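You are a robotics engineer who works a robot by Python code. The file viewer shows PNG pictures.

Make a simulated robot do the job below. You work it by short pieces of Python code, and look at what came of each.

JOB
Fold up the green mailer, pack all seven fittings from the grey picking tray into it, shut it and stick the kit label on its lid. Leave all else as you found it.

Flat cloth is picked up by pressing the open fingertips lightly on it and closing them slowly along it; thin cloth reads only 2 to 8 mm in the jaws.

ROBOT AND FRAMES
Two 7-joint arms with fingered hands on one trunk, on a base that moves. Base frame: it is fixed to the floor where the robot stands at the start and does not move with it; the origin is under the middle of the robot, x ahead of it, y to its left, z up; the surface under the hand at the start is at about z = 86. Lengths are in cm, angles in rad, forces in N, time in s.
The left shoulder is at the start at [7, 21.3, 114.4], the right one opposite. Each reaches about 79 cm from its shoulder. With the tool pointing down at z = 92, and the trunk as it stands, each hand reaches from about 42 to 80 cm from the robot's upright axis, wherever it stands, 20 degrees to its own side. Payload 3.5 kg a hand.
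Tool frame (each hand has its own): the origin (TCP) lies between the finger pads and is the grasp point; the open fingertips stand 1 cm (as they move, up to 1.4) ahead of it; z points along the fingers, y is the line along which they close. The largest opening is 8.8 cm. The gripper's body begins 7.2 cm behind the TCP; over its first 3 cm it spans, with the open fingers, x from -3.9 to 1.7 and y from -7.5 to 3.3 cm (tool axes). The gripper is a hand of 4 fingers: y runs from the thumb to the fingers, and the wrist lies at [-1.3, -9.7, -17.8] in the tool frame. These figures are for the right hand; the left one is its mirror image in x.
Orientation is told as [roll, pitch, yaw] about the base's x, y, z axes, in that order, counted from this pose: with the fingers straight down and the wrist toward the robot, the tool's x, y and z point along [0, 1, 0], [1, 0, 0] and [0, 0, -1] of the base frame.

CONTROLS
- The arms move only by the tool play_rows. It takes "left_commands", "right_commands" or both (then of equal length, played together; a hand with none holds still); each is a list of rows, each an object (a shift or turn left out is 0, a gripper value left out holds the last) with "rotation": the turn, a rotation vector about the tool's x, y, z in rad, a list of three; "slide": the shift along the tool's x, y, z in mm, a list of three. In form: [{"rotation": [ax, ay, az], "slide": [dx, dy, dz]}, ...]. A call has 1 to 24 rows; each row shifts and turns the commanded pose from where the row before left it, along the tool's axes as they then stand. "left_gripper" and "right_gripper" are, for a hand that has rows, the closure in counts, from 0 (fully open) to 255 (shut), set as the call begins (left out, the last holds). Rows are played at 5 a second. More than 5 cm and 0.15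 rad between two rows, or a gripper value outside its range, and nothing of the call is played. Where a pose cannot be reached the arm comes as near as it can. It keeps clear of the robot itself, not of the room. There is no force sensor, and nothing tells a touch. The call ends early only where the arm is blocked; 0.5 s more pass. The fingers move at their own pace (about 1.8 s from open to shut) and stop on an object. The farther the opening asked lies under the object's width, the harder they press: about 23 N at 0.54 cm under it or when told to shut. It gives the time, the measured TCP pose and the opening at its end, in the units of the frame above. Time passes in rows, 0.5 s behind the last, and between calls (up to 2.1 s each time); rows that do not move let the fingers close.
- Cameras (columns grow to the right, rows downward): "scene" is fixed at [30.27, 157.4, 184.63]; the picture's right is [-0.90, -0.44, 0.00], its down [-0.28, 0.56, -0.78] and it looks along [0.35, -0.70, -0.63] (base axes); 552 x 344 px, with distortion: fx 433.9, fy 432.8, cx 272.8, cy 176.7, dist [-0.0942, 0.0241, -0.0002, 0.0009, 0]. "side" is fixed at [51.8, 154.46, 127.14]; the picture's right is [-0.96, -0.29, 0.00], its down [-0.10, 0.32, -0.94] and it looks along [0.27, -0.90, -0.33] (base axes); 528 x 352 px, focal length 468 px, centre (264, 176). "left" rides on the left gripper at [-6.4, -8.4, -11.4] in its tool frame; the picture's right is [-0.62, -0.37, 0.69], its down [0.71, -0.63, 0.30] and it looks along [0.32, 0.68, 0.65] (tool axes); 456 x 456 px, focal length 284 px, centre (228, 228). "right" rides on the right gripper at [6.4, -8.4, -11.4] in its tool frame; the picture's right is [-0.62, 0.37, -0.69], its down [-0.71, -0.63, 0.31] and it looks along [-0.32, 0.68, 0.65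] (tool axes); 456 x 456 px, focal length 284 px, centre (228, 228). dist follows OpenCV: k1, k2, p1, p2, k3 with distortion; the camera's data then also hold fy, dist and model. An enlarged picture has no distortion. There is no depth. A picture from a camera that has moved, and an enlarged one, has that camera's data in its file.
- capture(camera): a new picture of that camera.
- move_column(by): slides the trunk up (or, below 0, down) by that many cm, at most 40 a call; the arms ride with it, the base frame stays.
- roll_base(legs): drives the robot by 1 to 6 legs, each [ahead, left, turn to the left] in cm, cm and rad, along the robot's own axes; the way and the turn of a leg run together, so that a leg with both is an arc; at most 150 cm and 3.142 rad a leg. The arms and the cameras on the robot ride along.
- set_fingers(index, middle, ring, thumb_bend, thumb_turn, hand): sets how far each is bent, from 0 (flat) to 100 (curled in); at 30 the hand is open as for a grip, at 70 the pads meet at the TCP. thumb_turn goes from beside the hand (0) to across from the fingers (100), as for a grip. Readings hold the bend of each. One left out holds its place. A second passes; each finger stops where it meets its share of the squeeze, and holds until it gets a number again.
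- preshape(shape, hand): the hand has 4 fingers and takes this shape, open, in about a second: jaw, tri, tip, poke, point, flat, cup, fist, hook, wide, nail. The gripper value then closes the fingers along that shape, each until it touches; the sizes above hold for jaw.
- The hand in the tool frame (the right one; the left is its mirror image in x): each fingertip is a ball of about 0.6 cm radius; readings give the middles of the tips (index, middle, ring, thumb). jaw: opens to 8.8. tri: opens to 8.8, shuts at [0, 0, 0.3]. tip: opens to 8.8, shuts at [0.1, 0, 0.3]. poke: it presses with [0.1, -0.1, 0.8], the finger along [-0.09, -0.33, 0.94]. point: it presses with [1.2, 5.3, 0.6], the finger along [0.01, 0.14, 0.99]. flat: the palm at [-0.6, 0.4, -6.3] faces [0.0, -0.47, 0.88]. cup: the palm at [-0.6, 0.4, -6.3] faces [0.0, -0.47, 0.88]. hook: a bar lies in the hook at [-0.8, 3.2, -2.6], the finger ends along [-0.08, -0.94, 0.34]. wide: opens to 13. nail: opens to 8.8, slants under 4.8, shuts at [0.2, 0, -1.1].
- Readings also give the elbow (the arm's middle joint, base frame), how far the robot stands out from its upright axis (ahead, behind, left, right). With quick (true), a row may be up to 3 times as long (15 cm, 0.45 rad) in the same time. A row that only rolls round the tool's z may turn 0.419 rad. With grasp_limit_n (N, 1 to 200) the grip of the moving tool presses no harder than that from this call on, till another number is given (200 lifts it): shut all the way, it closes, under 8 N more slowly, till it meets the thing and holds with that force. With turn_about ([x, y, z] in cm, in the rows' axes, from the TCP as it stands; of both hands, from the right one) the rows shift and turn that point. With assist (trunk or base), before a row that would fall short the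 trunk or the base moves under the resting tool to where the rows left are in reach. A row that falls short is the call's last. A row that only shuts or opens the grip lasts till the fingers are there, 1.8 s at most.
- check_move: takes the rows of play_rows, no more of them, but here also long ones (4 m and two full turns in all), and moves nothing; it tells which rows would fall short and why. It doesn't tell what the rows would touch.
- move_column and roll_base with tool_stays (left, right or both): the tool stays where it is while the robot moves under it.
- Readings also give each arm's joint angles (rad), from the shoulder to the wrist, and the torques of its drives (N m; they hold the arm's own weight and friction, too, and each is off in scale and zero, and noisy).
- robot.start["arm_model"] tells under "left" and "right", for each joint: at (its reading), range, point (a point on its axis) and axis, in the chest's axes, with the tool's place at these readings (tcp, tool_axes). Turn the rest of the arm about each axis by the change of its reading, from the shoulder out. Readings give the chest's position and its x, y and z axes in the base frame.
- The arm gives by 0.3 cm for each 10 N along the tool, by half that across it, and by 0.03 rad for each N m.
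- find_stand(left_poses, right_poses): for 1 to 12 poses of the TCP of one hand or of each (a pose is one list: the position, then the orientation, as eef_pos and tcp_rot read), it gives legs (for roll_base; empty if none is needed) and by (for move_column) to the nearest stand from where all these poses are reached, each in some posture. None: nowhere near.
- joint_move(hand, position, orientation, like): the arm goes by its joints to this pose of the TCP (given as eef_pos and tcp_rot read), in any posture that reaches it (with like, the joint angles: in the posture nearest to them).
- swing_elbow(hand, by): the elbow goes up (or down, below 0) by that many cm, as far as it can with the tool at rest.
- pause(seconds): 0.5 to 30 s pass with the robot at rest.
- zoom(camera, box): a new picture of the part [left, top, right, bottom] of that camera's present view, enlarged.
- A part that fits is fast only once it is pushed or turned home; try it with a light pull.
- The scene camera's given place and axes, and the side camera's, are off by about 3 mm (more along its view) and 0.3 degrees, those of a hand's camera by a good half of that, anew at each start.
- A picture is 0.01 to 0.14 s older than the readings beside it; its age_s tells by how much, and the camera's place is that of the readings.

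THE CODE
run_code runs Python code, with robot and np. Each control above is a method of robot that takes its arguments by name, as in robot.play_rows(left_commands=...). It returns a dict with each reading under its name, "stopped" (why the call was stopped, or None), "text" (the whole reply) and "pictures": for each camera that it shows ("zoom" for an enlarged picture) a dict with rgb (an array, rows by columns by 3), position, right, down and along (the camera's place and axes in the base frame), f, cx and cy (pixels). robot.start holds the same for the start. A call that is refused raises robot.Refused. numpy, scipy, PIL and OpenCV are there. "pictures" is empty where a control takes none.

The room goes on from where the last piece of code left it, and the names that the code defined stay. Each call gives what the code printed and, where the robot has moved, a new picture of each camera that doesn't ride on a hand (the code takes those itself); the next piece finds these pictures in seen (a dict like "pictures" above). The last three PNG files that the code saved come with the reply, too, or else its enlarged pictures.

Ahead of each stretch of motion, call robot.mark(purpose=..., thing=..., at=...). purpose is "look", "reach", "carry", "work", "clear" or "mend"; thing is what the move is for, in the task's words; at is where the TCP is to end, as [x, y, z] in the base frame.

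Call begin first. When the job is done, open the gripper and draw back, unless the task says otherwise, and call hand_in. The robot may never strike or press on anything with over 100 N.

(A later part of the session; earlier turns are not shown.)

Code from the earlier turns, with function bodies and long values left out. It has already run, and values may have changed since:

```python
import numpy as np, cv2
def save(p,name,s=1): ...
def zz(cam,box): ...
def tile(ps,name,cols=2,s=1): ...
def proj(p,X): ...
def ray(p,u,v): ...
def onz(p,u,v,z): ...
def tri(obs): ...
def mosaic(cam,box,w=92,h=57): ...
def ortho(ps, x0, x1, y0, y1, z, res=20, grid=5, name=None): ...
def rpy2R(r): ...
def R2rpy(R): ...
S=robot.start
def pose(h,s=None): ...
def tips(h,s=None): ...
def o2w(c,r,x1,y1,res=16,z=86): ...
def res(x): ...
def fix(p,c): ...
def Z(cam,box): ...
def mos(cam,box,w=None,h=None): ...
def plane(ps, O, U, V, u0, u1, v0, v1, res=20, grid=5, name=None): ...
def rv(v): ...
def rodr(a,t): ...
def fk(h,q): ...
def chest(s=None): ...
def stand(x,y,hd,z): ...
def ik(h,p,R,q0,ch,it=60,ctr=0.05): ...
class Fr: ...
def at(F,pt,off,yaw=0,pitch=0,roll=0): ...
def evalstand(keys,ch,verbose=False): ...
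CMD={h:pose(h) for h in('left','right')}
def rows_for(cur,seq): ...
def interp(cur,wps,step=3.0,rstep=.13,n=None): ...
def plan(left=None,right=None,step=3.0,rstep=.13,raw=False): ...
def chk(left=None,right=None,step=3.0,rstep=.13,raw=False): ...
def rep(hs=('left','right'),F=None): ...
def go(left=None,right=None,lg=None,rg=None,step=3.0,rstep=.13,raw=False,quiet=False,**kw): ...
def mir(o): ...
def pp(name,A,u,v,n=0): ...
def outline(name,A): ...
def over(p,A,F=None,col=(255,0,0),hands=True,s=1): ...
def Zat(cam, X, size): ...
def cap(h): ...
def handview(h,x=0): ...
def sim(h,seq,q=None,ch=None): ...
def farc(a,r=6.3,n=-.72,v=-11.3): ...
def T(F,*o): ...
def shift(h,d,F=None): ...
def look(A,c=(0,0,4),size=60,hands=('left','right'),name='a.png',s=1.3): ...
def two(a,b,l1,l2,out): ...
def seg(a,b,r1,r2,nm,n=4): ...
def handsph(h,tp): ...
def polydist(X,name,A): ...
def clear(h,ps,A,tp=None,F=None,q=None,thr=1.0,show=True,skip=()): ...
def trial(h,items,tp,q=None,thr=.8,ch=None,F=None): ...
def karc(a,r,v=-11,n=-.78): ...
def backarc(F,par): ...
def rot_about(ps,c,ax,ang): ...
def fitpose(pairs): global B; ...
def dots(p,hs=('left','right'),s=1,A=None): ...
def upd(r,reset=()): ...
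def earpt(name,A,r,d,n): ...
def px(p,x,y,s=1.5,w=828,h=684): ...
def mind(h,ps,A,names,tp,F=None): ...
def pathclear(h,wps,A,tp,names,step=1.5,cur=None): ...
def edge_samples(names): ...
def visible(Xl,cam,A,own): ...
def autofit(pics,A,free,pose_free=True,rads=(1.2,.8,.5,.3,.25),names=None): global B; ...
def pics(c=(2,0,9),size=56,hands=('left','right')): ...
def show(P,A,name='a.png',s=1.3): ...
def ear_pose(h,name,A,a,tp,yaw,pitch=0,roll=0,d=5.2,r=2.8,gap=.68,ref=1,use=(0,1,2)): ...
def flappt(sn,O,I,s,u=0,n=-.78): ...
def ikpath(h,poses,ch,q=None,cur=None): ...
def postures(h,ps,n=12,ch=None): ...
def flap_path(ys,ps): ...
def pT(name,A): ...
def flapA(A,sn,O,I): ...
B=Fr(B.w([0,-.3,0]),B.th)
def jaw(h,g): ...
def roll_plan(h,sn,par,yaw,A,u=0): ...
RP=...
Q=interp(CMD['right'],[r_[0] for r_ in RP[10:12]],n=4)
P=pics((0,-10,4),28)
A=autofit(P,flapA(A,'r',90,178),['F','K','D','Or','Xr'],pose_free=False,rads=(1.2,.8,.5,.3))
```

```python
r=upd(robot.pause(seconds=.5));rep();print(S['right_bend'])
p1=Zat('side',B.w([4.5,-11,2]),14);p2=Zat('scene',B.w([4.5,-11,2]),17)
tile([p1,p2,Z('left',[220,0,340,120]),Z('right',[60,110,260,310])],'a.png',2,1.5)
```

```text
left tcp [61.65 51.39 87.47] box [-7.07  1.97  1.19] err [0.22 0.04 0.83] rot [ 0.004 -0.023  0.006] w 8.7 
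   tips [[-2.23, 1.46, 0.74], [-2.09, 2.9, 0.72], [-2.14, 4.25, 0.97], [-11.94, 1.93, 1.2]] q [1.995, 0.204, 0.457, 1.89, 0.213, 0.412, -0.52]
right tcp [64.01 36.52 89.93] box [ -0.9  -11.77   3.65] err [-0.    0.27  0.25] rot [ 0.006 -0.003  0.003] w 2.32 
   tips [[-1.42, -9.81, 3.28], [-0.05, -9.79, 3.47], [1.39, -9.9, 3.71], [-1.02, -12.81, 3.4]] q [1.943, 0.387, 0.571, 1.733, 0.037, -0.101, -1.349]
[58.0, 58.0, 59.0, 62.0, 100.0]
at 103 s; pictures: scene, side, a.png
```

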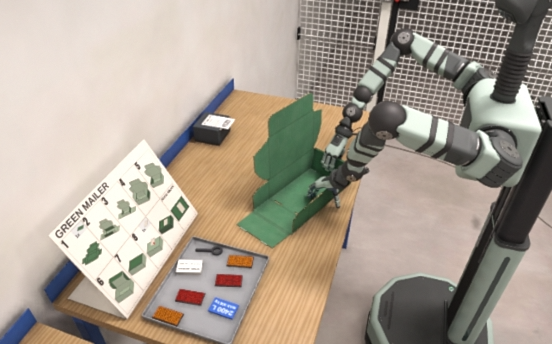

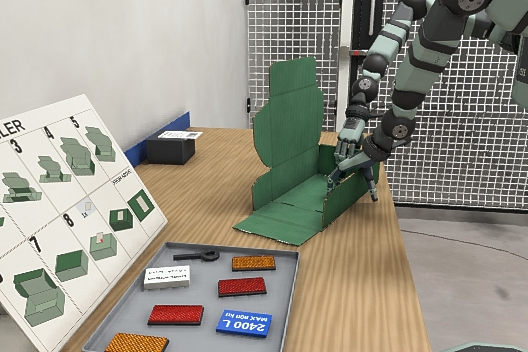

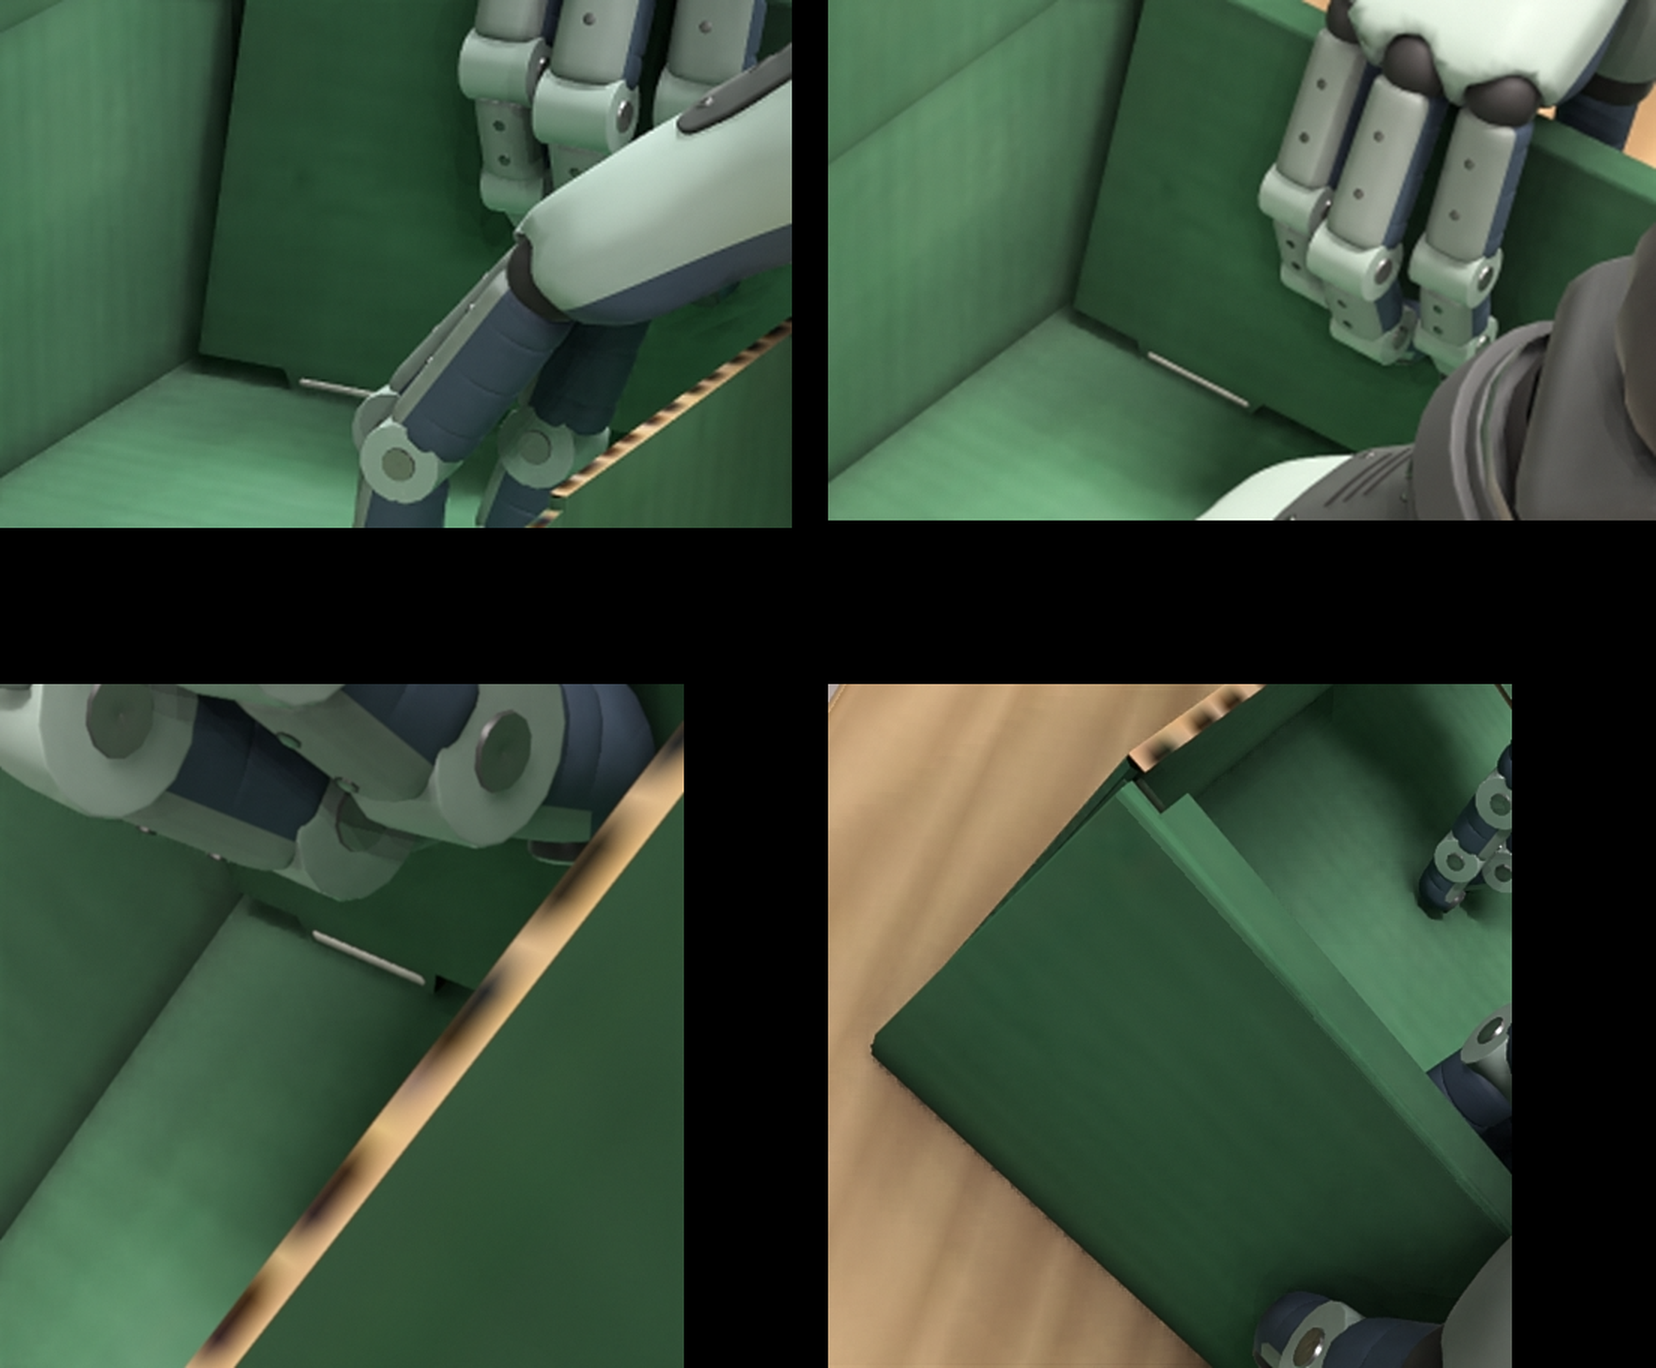

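```python
pL=Z('left',[220,0,340,120])
T(B,px(p1,301,382),px(p2,1149,355));T(B,px(p1,301,382),px(p2,1149,355),px(pL,314,935));T(B,px(p2,1247,404),px(pL,423,981))
T(B,px(p1,201,352),px(p2,1074,308))
print(S['right_joint torques'],S['left_joint torques'])
```

```text
[ 5.62 -9.21  0.27] [0.02 0.02]
[ 5.66 -9.25  0.33] [0.09 0.07 0.16]
[ 3.19 -9.26  0.36] [0.1 0.1]
[ 7.59 -9.24  0.47] [0.02 0.02]
[11.21, 0.91, 1.68, -0.36, 0.28, -0.06, 0.15] [12.33, -0.54, 0.98, 0.97, 0.46, -1.62, -0.04]
at 103 s; pictures: 396_zoom.png
```

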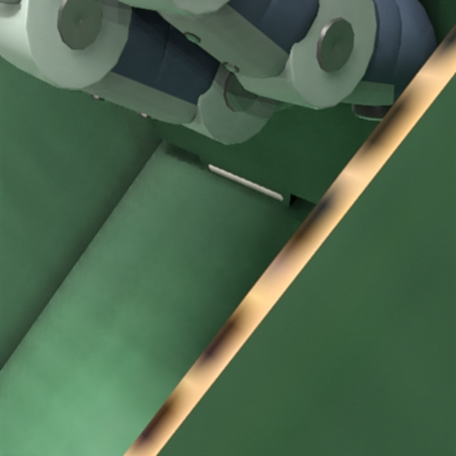

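```python
c=CMD['right'][0]+CMD['right'][1]@np.array(S['right_fingertips'][3])
ps=rot_about(CMD['right'],c,B.R@[1,0,0],13);ps=(ps[0]+[0,0,.3],ps[1])
print(B.l(ps[0]+np.array(S['right_fingertips'])@ps[1].T).round(2))
Q=interp(CMD['right'],[ps],n=4)
go(right=Q+[ps]*2,raw=True);rep(['left']);print(S['right_bend'])
p1=Zat('side',B.w([4.5,-11,3]),16);p2=Zat('scene',B.w([4.5,-11,3]),19);pL=Z('left',[220,0,340,120])
tile([p1,p2,pL,Z('right',[60,110,260,310])],'a.png',2,1.5)
```

```text
[[ -1.41 -10.12   4.  ]
 [ -0.04 -10.15   4.19]
 [  1.4  -10.31   4.39]
 [ -1.02 -13.08   3.46]]
right tcp [63.82 36.24 90.09] box [ -1.01 -12.09   3.81] err [-0.11  0.03 -0.12] rot [-0.003  0.005  0.004] w 1.99 
   tips [[-1.54, -10.39, 3.94], [-0.1, -10.28, 4.0], [1.29, -10.3, 4.25], [-1.15, -12.83, 3.54]] q [1.869, 0.548, 0.571, 1.782, -0.166, -0.07, -1.504]
left tcp [61.68 51.35 87.35] box [-7.03  1.93  1.07] err [0.25 0.01 0.71] rot [ 0.004 -0.023  0.004] w 8.66 
   tips [[-2.19, 1.42, 0.62], [-2.05, 2.86, 0.6], [-2.09, 4.21, 0.85], [-11.9, 1.91, 1.08]] q [2.007, 0.208, 0.461, 1.901, 0.216, 0.408, -0.518]
[60.0, 60.0, 60.0, 64.0, 100.0]
at 106 s; pictures: scene, side, a.png
```

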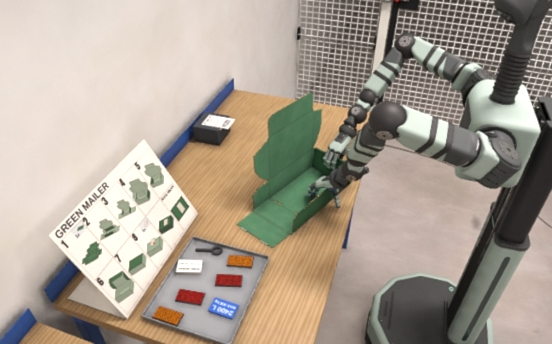

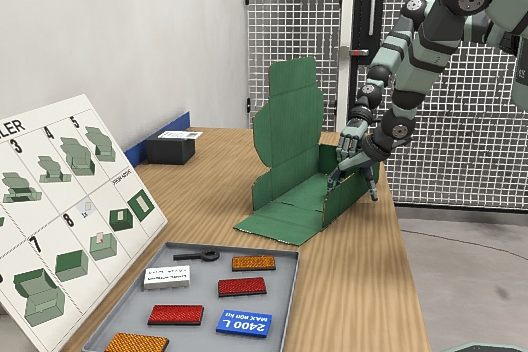

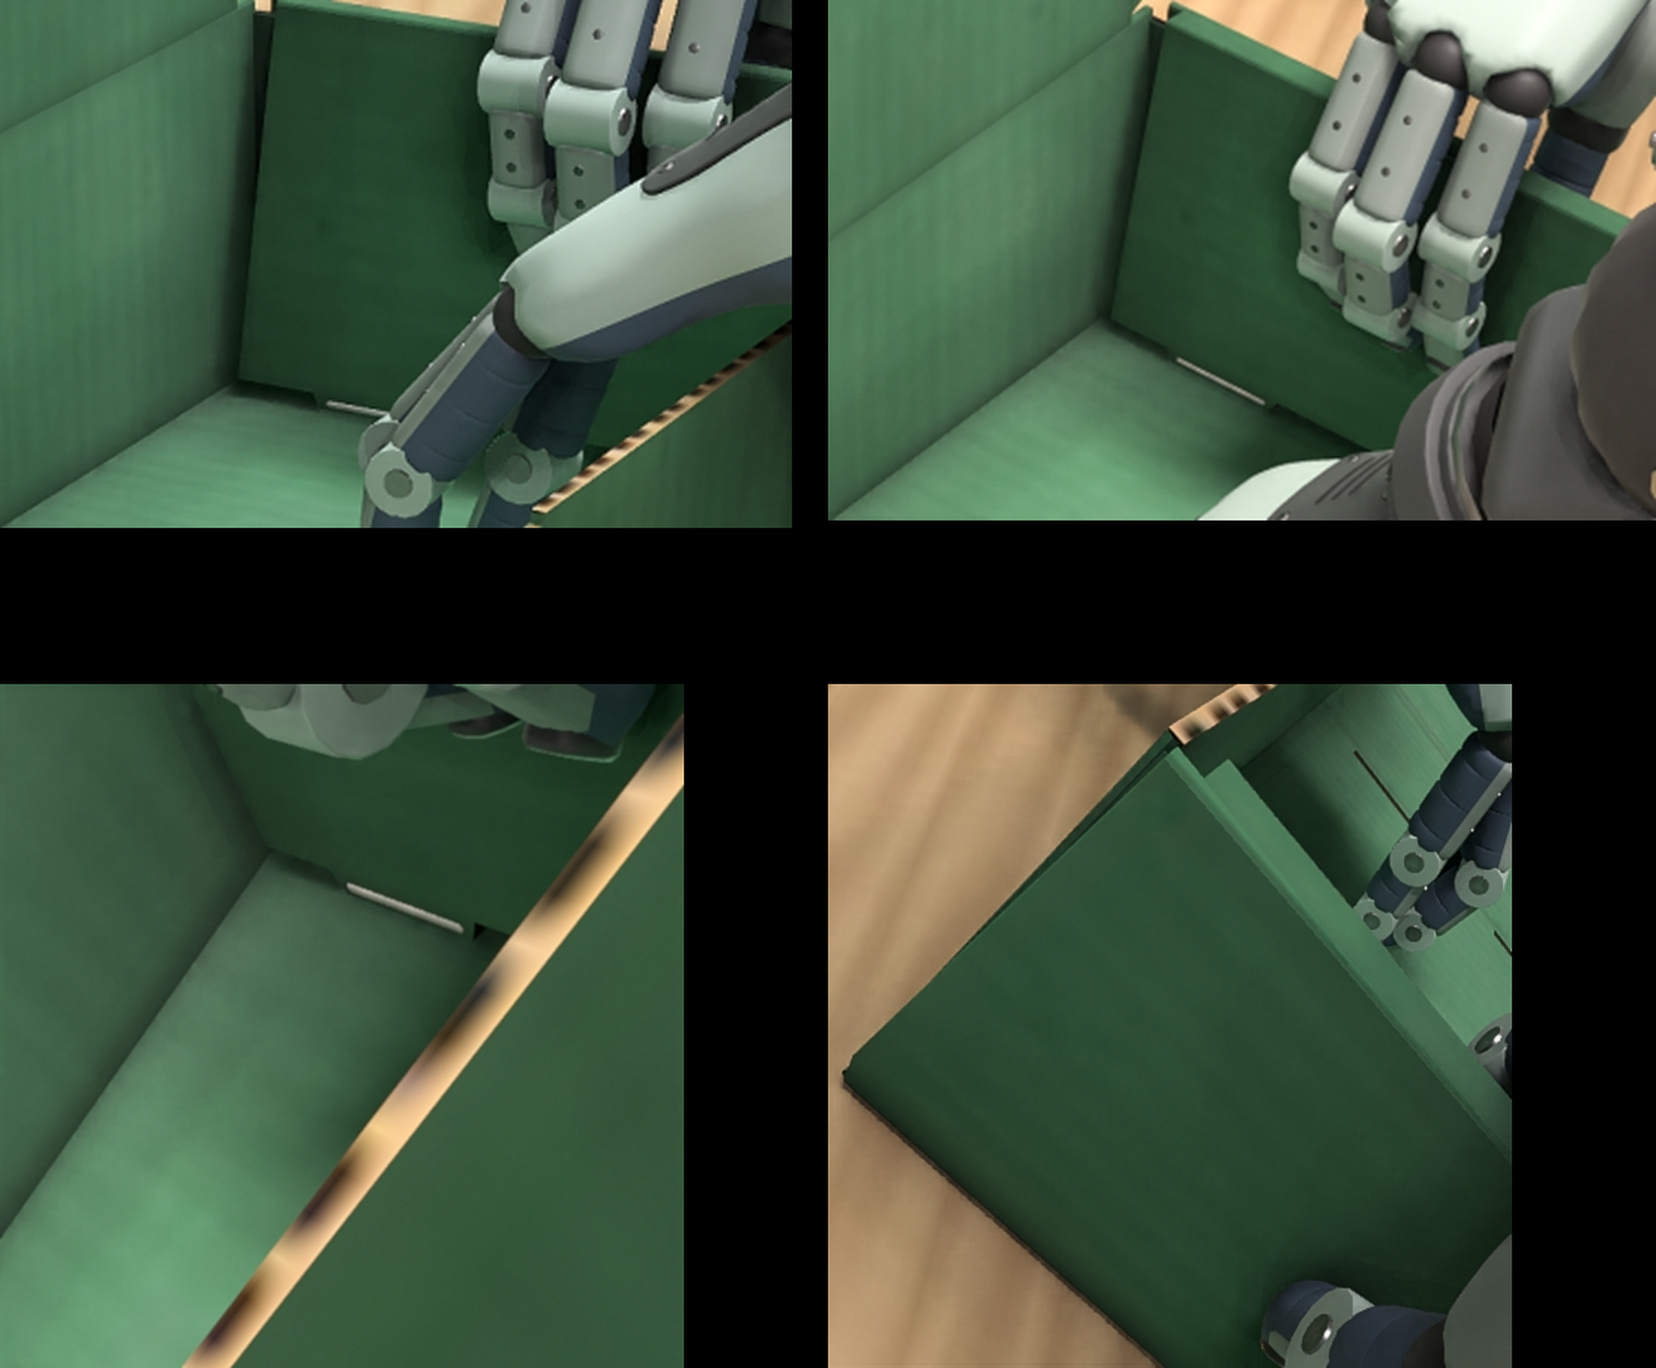

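```python
c=CMD['right'][0]+CMD['right'][1]@np.array(S['right_fingertips'][3])
ps=rot_about(CMD['right'],c,B.R@[1,0,0],7);ps=(ps[0]+B.R@[0,-.8,.1],ps[1])
Q=interp(CMD['right'],[ps],n=4)
go(right=Q+[ps]*2,raw=True,rg=255,grasp_limit_n=200);rep(['left']);print(S['right_bend'],S['right_joint torques'])
p1=Zat('side',B.w([4.5,-11,3]),16);p2=Zat('scene',B.w([4.5,-11,3]),19);pL=Z('left',[220,0,340,120])
tile([p1,p2,pL,Z('right',[60,110,260,310])],'a.png',2,1.5)
```

```text
right tcp [63.79 35.56 90.29] box [ -0.86 -12.76   4.01] err [ 0.04  0.2  -0.1 ] rot [-0.001 -0.003 -0.002] w 1.59 
   tips [[-1.24, -11.41, 4.24], [0.03, -11.23, 4.35], [1.38, -11.32, 4.58], [-0.82, -13.27, 3.74]] q [1.813, 0.635, 0.564, 1.792, -0.302, -0.082, -1.6]
left tcp [61.67 51.25 87.51] box [-7.01  1.84  1.23] err [ 0.27 -0.09  0.87] rot [-0.    -0.026 -0.004] w 8.67 
   tips [[-2.17, 1.28, 0.79], [-1.91, 2.56, 0.77], [-2.06, 4.07, 1.01], [-11.88, 1.85, 1.23]] q [2.007, 0.208, 0.461, 1.902, 0.209, 0.41, -0.524]
[64.0, 63.0, 62.0, 65.0, 100.0] [14.22, 2.12, 5.18, 0.35, -2.32, 0.04, 0.18]
at 108 s; pictures: scene, side, a.png
```

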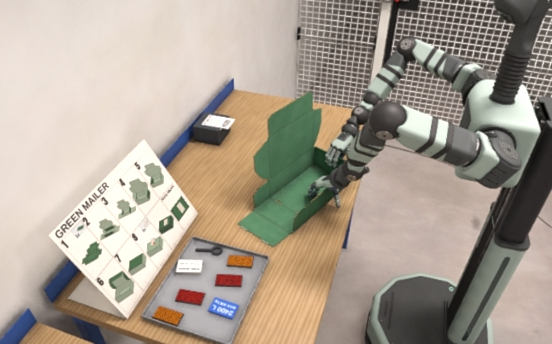

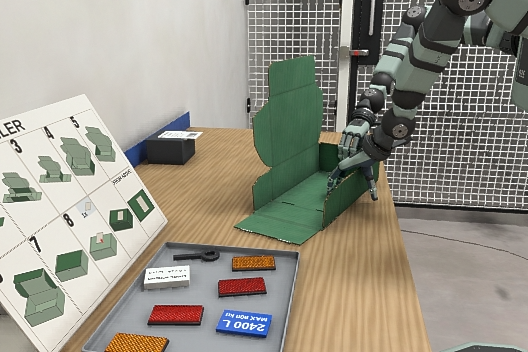

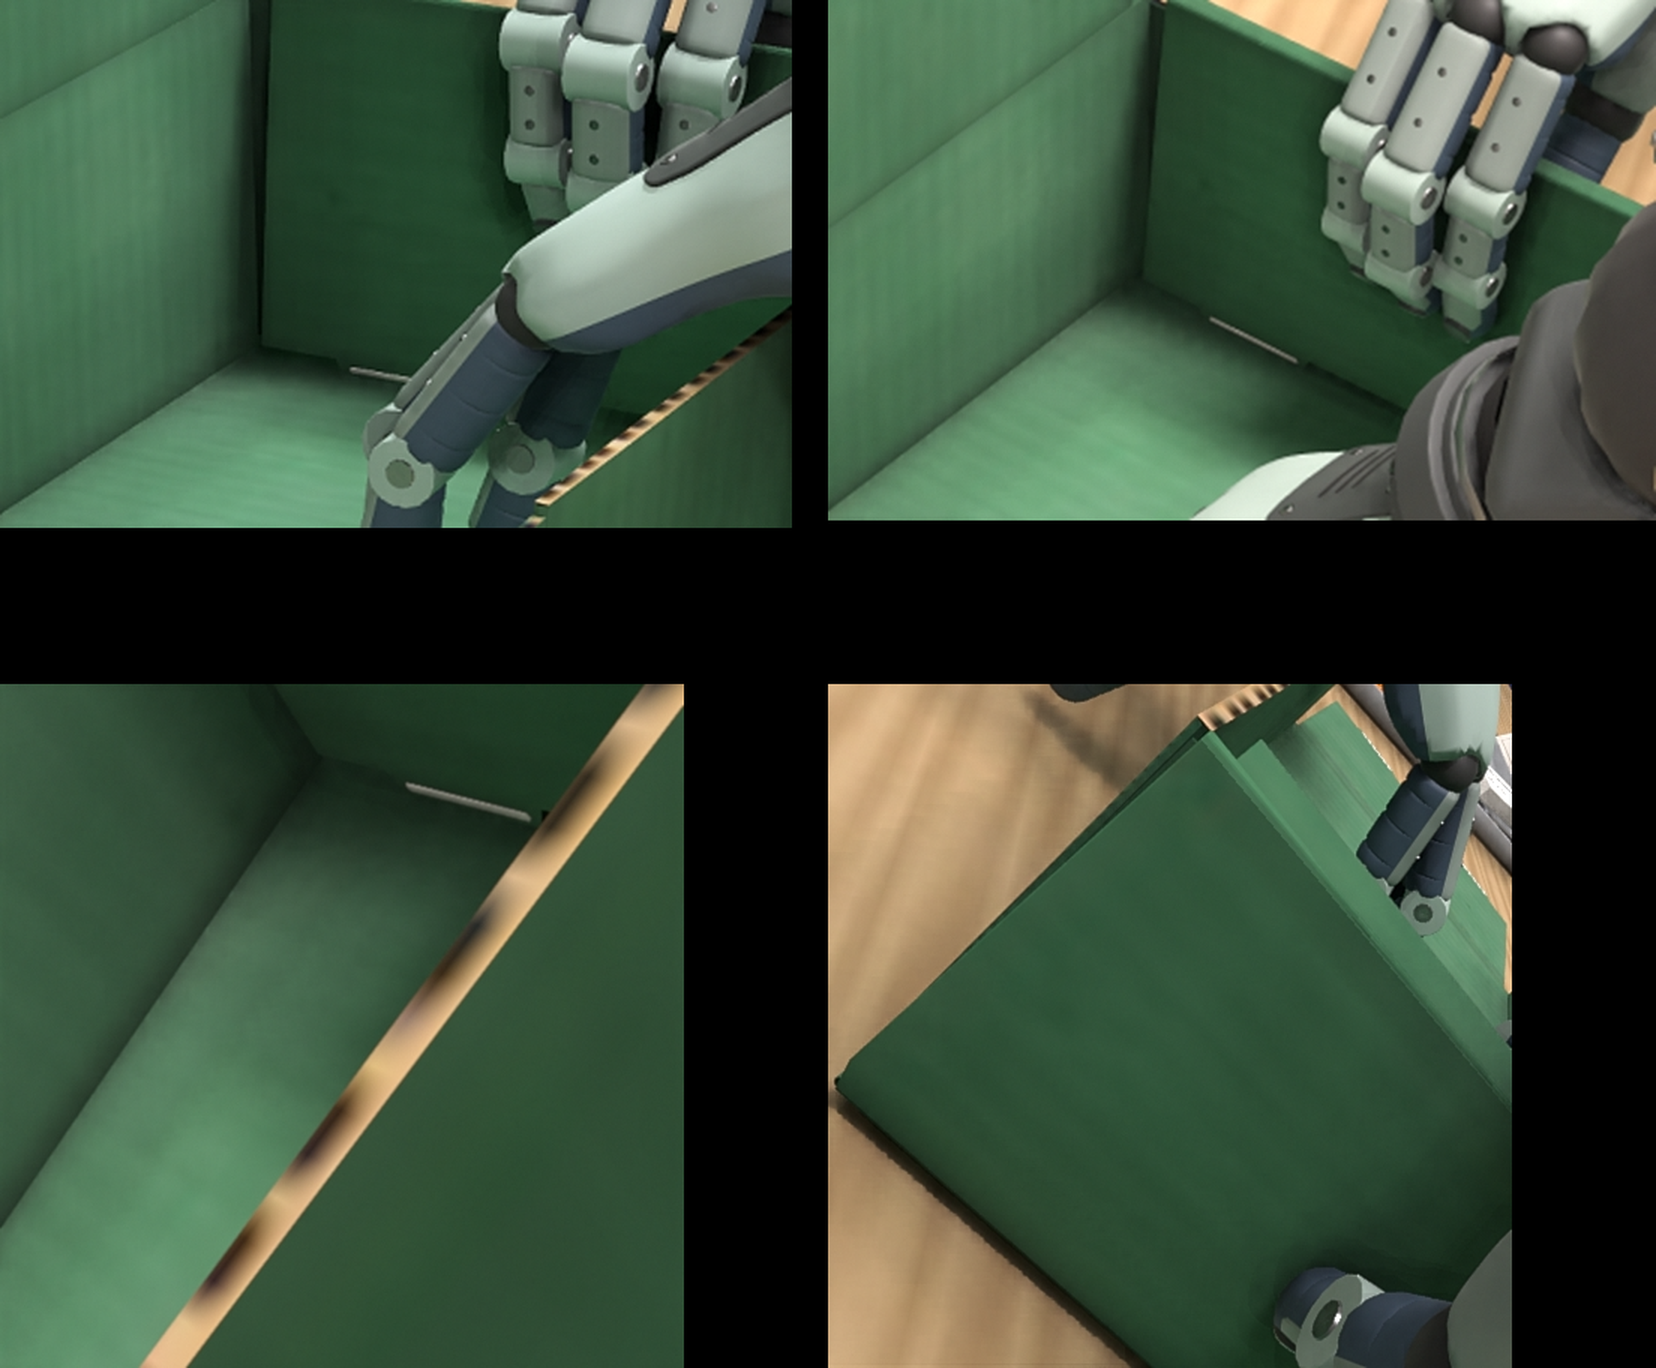

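```python
p3=Zat('side',B.w([2,12,1]),18);p4=Zat('scene',B.w([2,12,1]),22)
a=T(B,px(p1,352,370),px(p2,1211,320));T(B,px(p1,352,370),px(p2,1211,320),px(pL,407,787));T(B,px(p2,1296,361),px(pL,529,817))
tile([p3,p4,Zat('scene',B.w([4.3,-11.5,.5]),12),Z('left',[270,0,335,65])],'a.png',2,1.5)
```

```text
[  5.8  -11.44   0.51] [0.02 0.02]
[  5.81 -11.46   0.54] [0.04 0.03 0.06]
[  3.4  -11.52   0.51] [0.02 0.02]
at 108 s; pictures: a.png
```

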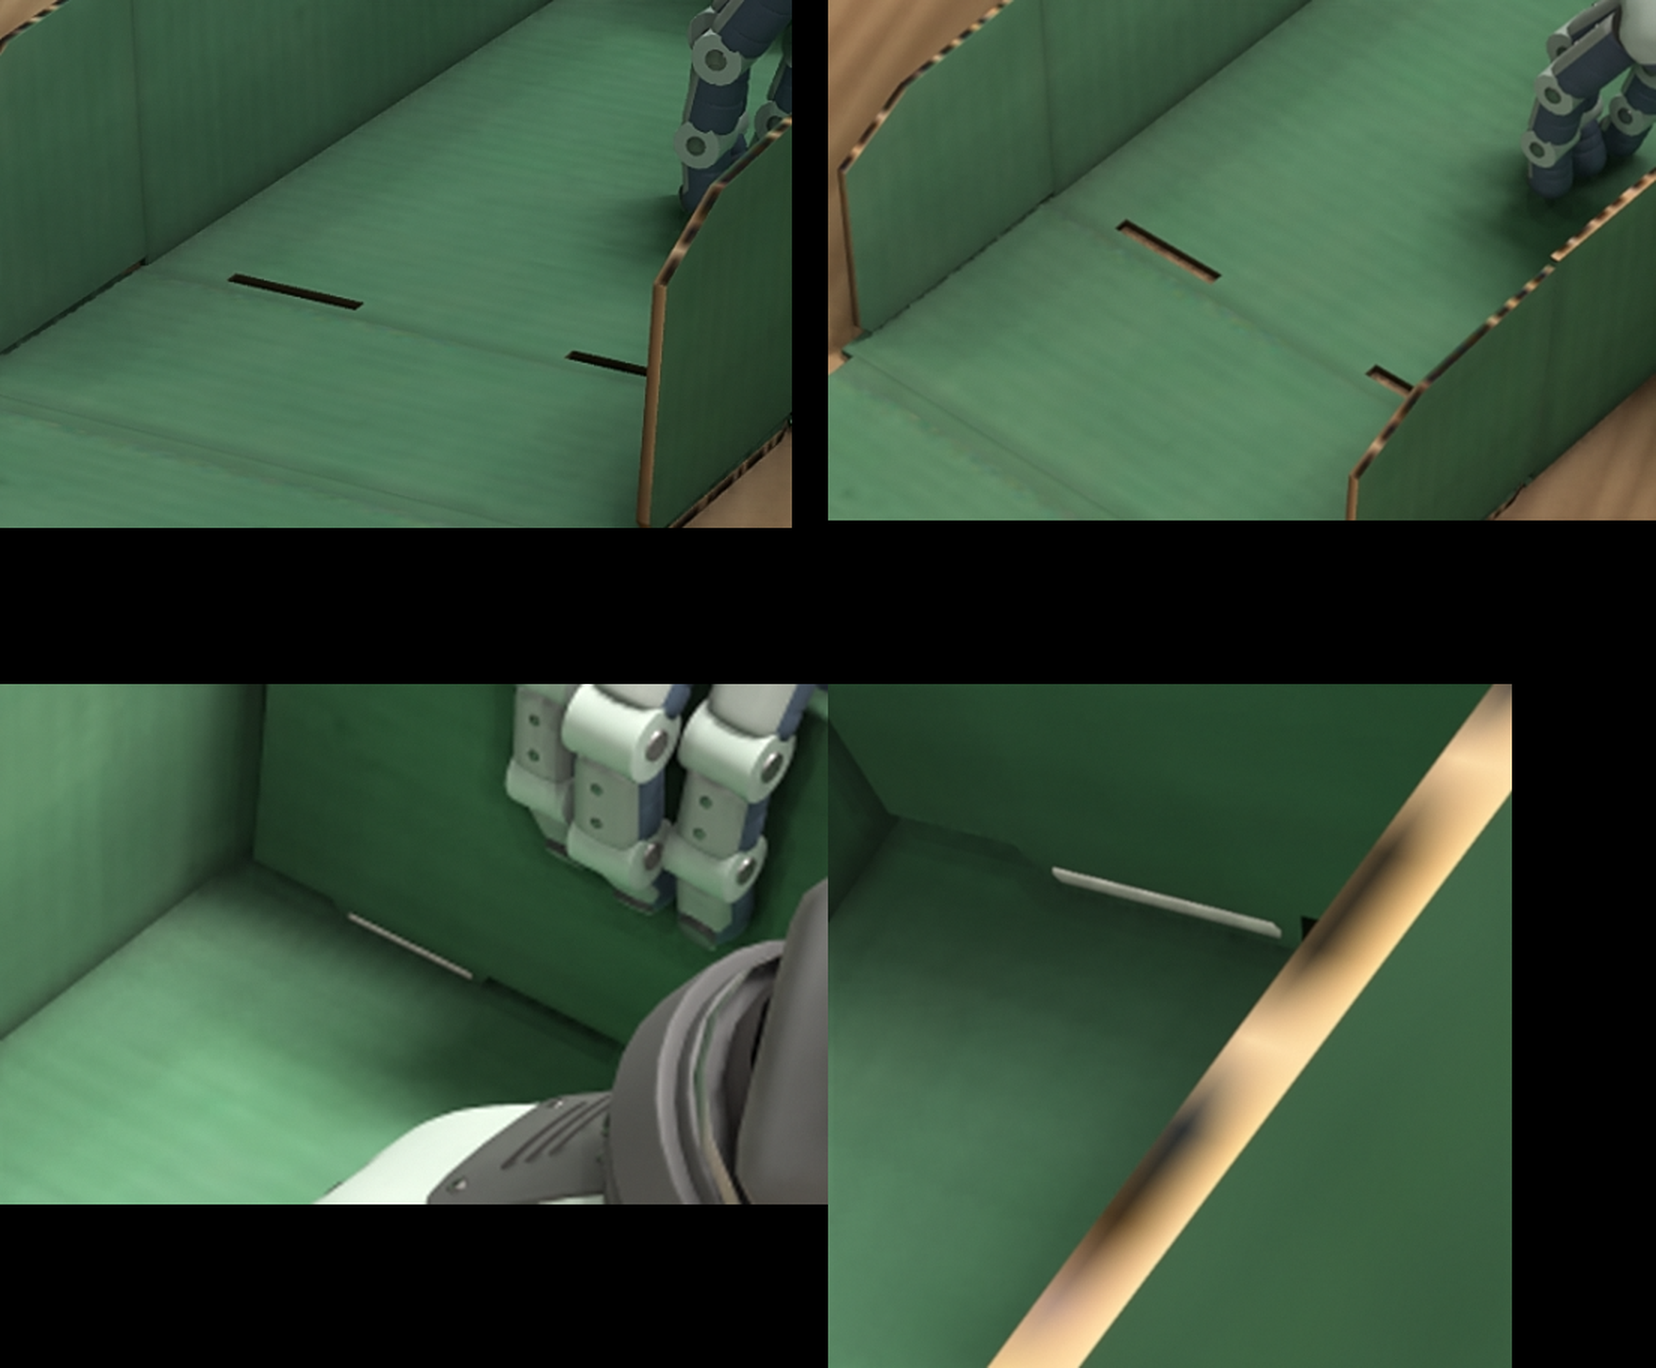

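```python
T(B,px(p3,232,278),px(p4,1121,225));T(B,px(p3,359,306),px(p4,1217,278));T(B,px(p3,569,355),px(p4,1371,370))
r=upd(robot.pause(seconds=.5));rep(['right'])
```

```text
[ 6.18 12.3   0.07] [0.03 0.03]
[ 2.89 12.18  0.05] [0.02 0.02]
[-2.45 12.27  0.07] [0.02 0.02]
right tcp [63.76 35.55 90.28] box [ -0.89 -12.77   4.  ] err [ 0.01  0.18 -0.11] rot [-0.001 -0.003 -0.002] w 1.58 
   tips [[-1.27, -11.43, 4.23], [0.0, -11.25, 4.34], [1.35, -11.33, 4.57], [-0.89, -13.25, 3.75]] q [1.812, 0.635, 0.564, 1.794, -0.302, -0.08, -1.6]
at 109 s; pictures: scene, side
```

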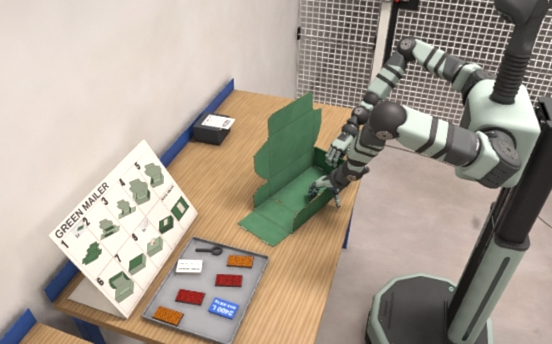

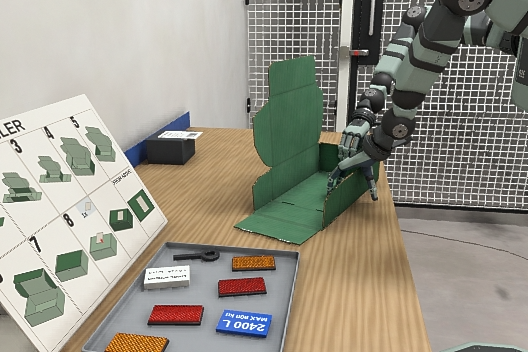

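```python
ps=shift('right',[0,-.6,-.1])
Q=interp(CMD['right'],[ps],n=3)
go(right=Q+[ps],raw=True);rep(['left']);print(S['right_bend'],S['right_joint torques'])
p1=Zat('side',B.w([4.5,-11,2]),13);p2=Zat('scene',B.w([4.5,-11,2]),15);pL=Z('left',[255,0,335,80])
tile([p1,p2,pL,Z('right',[60,110,260,310])],'a.png',2,1.5)
```

```text
right tcp [63.67 34.92 90.26] box [ -0.81 -13.4    3.98] err [ 0.09  0.15 -0.03] rot [-0.003 -0.003 -0.   ] w 1.41 
   tips [[-1.22, -12.23, 4.2], [0.17, -12.14, 4.31], [1.48, -12.11, 4.53], [-0.81, -13.88, 3.73]] q [1.817, 0.649, 0.552, 1.801, -0.307, -0.089, -1.613]
left tcp [61.65 51.21 87.51] box [-7.02  1.79  1.23] err [ 0.26 -0.13  0.87] rot [-0.002 -0.026 -0.006] w 8.68 
   tips [[-2.18, 1.22, 0.8], [-2.01, 2.71, 0.8], [-2.06, 4.01, 1.01], [-11.89, 1.82, 1.23]] q [2.007, 0.208, 0.461, 1.902, 0.208, 0.408, -0.525]
[66.0, 65.0, 64.0, 74.0, 100.0] [13.86, 2.26, 4.8, -0.06, -2.05, 0.05, 0.14]
at 110 s; pictures: scene, side, a.png
```

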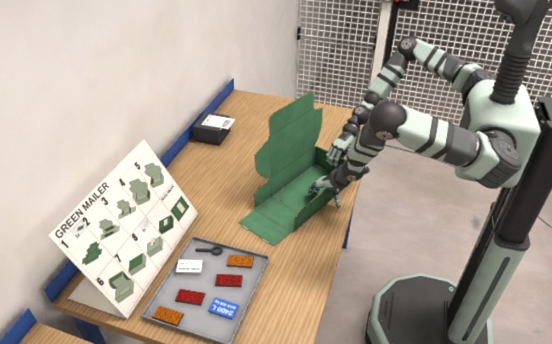

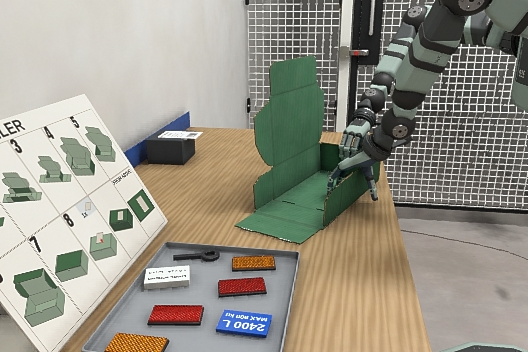

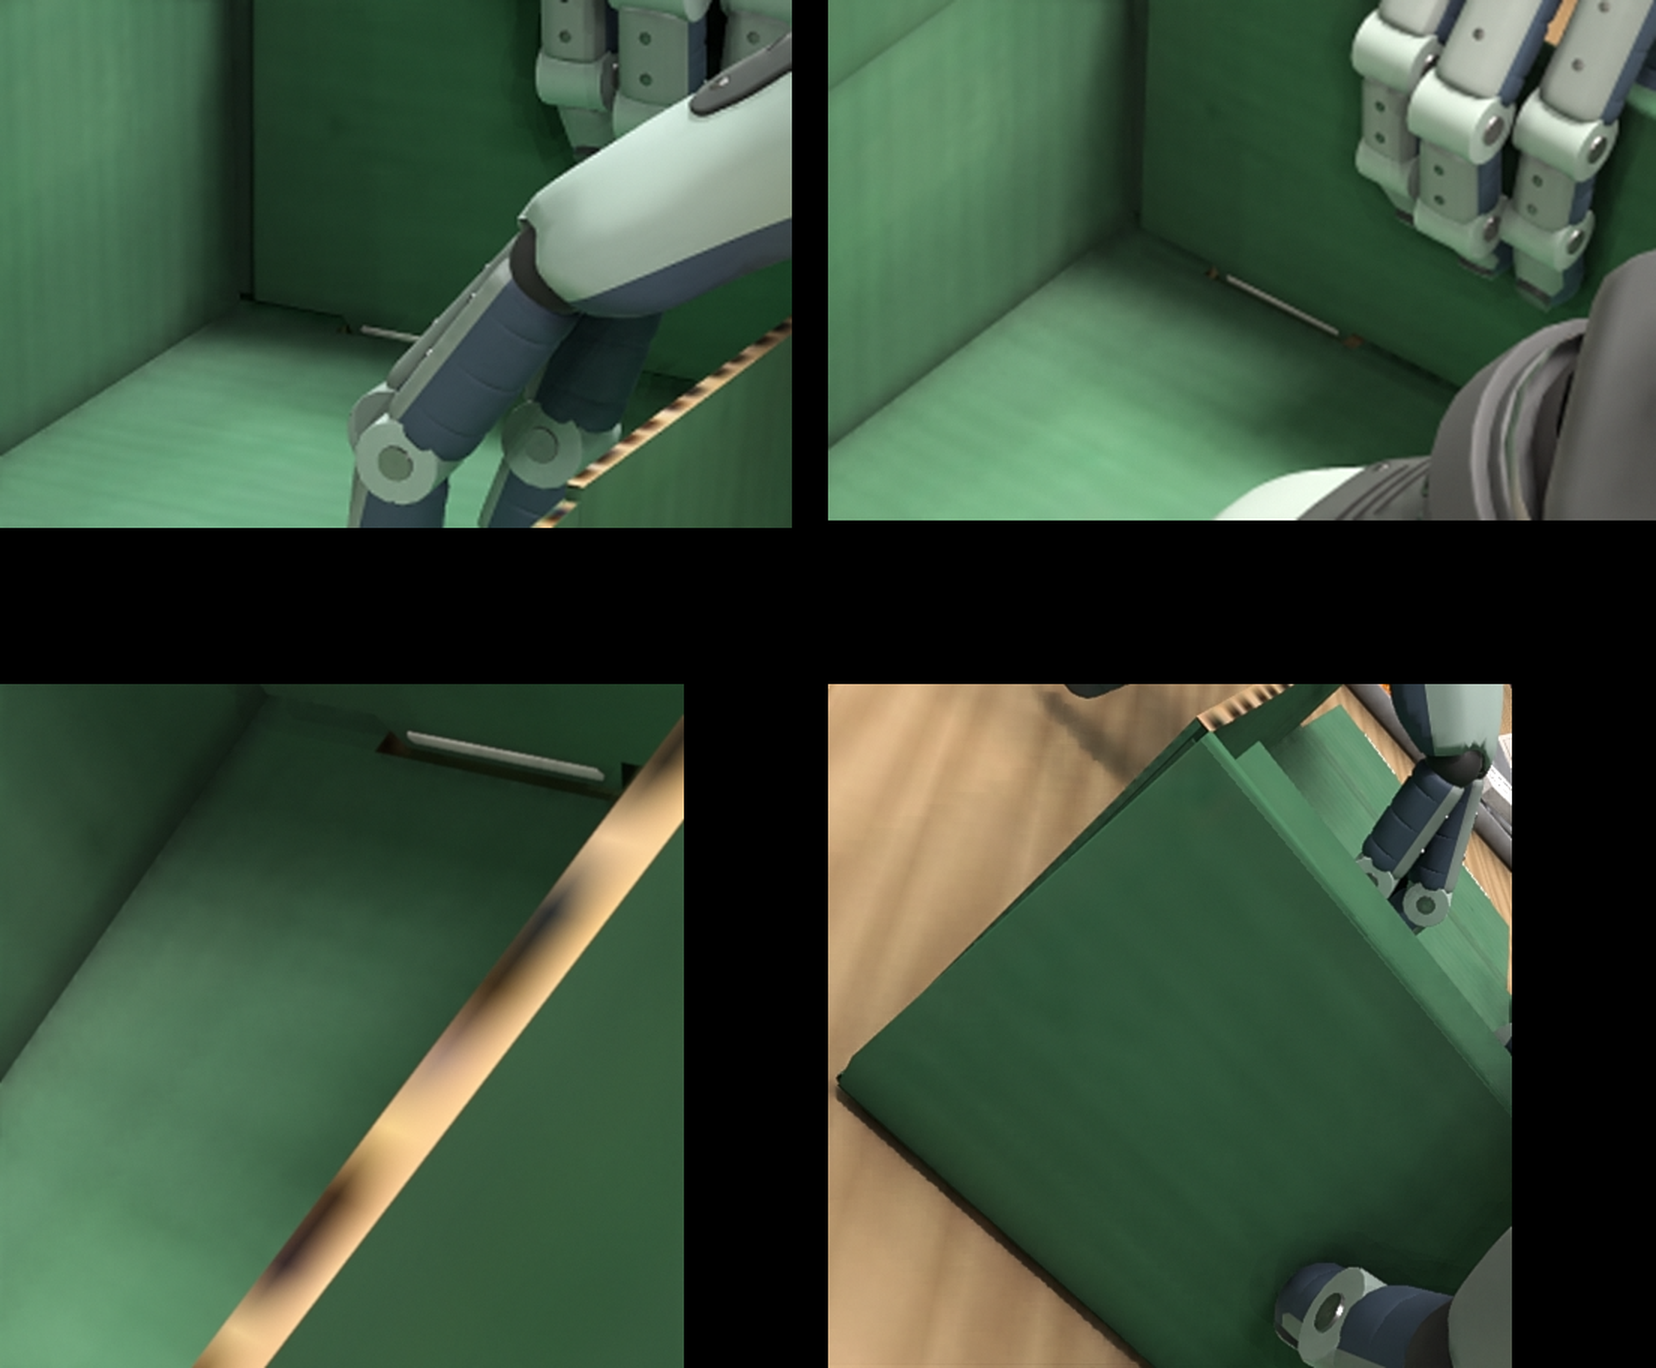

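```python
c=CMD['right'][0]+CMD['right'][1]@np.array(S['right_fingertips'][3])
ps=rot_about(CMD['right'],c,B.R@[1,0,0],-16);ps=(ps[0]+B.R@[0,.05,-.5],ps[1])
Q=interp(CMD['right'],[ps],n=4)
go(right=Q+[ps],raw=True);rep(['left']);print(S['right_bend'],S['right_joint torques'])
p1=Zat('side',B.w([4.5,-11,2]),13);p2=Zat('scene',B.w([4.5,-11,2]),15);pL=Z('left',[255,0,335,80])
tile([p1,p2,pL,Z('right',[60,110,260,310])],'a.png',2,1.5)
```

```text
right tcp [63.66 34.95 90.02] box [ -0.83 -13.38   3.74] err [0.07 0.08 0.37] rot [ 0.006 -0.001  0.001] w 1.4 
   tips [[-1.22, -12.26, 3.7], [0.03, -12.23, 3.78], [1.5, -12.24, 4.03], [-0.96, -13.88, 3.61]] q [1.95, 0.475, 0.539, 1.787, -0.04, -0.087, -1.421]
left tcp [61.62 51.28 87.46] box [-7.07  1.85  1.18] err [ 0.22 -0.07  0.82] rot [-0.    -0.022 -0.003] w 8.68 
   tips [[-2.23, 1.3, 0.72], [-2.02, 2.69, 0.72], [-2.12, 4.09, 0.94], [-11.94, 1.86, 1.2]] q [2.004, 0.208, 0.461, 1.897, 0.211, 0.405, -0.524]
[68.0, 67.0, 67.0, 68.0, 100.0] [11.49, 0.37, 2.57, -0.41, 0.06, -0.09, 0.19]
at 111 s; pictures: scene, side, a.png
```

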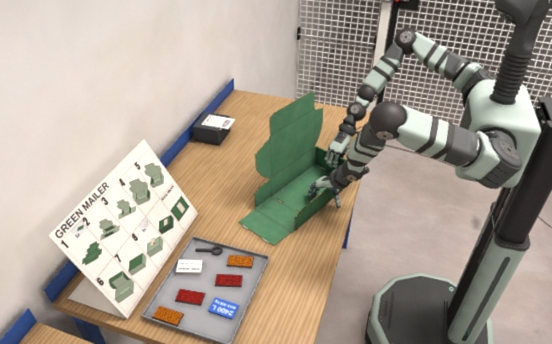

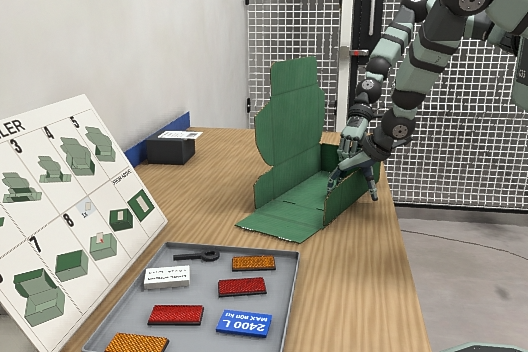

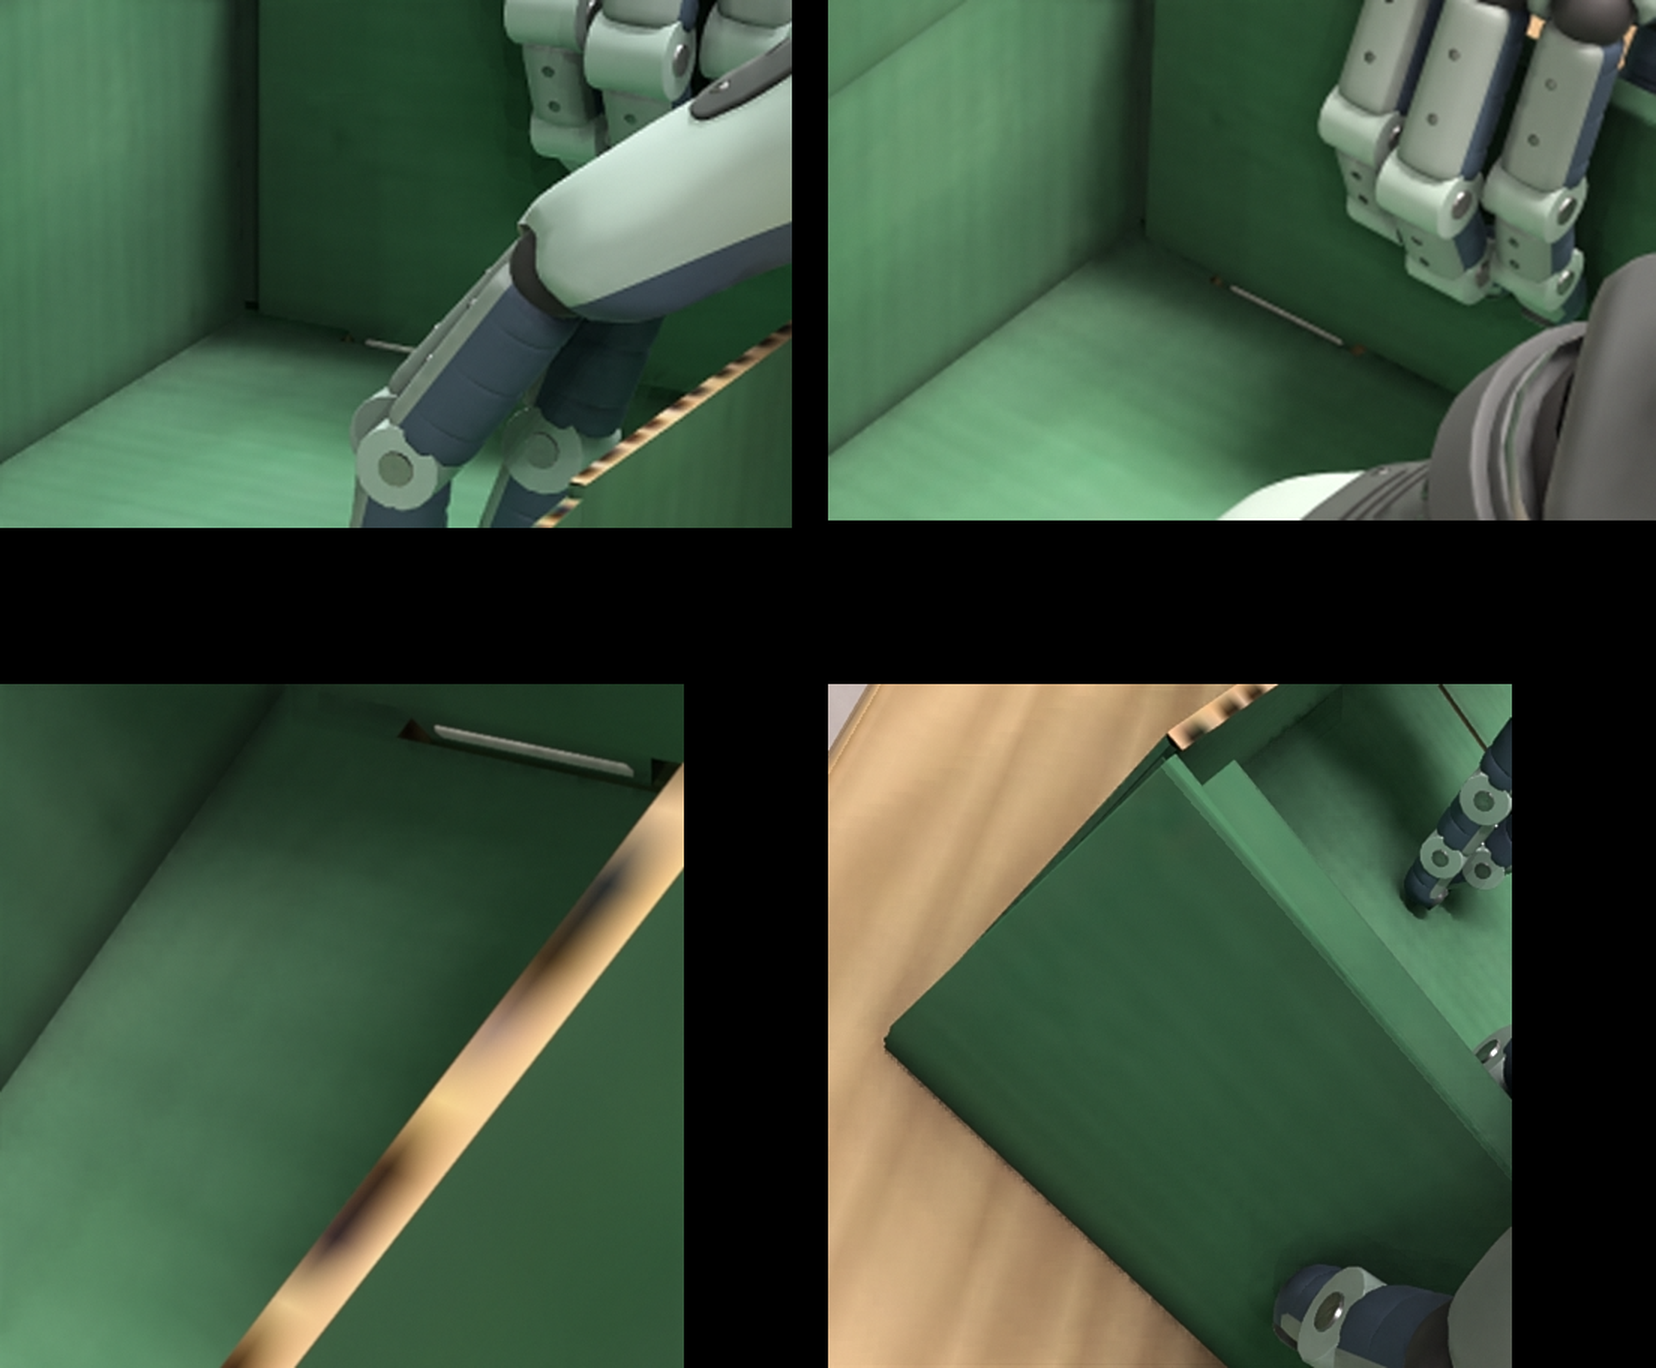

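```python
ps=shift('right',[0,.15,.3])
go(right=[ps]*3,raw=True,rg=170);rep(['left'])
p1=Zat('side',B.w([4.5,-11,2]),13);p2=Zat('scene',B.w([4.5,-11,2]),15);pL=Z('left',[255,0,335,80])
tile([p1,p2,pL,Z('right',[60,110,360,410])],'a.png',2,1.5)
```

```text
right tcp [63.6  35.06 89.95] box [ -0.92 -13.29   3.67] err [-0.02  0.02 -0.  ] rot [0.004 0.    0.003] w 2.99 
   tips [[-1.45, -11.16, 3.39], [-0.11, -11.22, 3.43], [1.38, -11.24, 3.79], [-0.93, -15.4, 3.26]] q [1.951, 0.471, 0.541, 1.791, -0.037, -0.084, -1.415]
left tcp [61.59 51.27 87.41] box [-7.09  1.83  1.13] err [ 0.19 -0.09  0.77] rot [-0.    -0.022 -0.003] w 8.67 
   tips [[-2.26, 1.28, 0.67], [-2.05, 2.67, 0.67], [-2.14, 4.07, 0.89], [-11.97, 1.85, 1.15]] q [2.005, 0.208, 0.461, 1.897, 0.211, 0.405, -0.524]
at 113 s; pictures: scene, side, a.png
```

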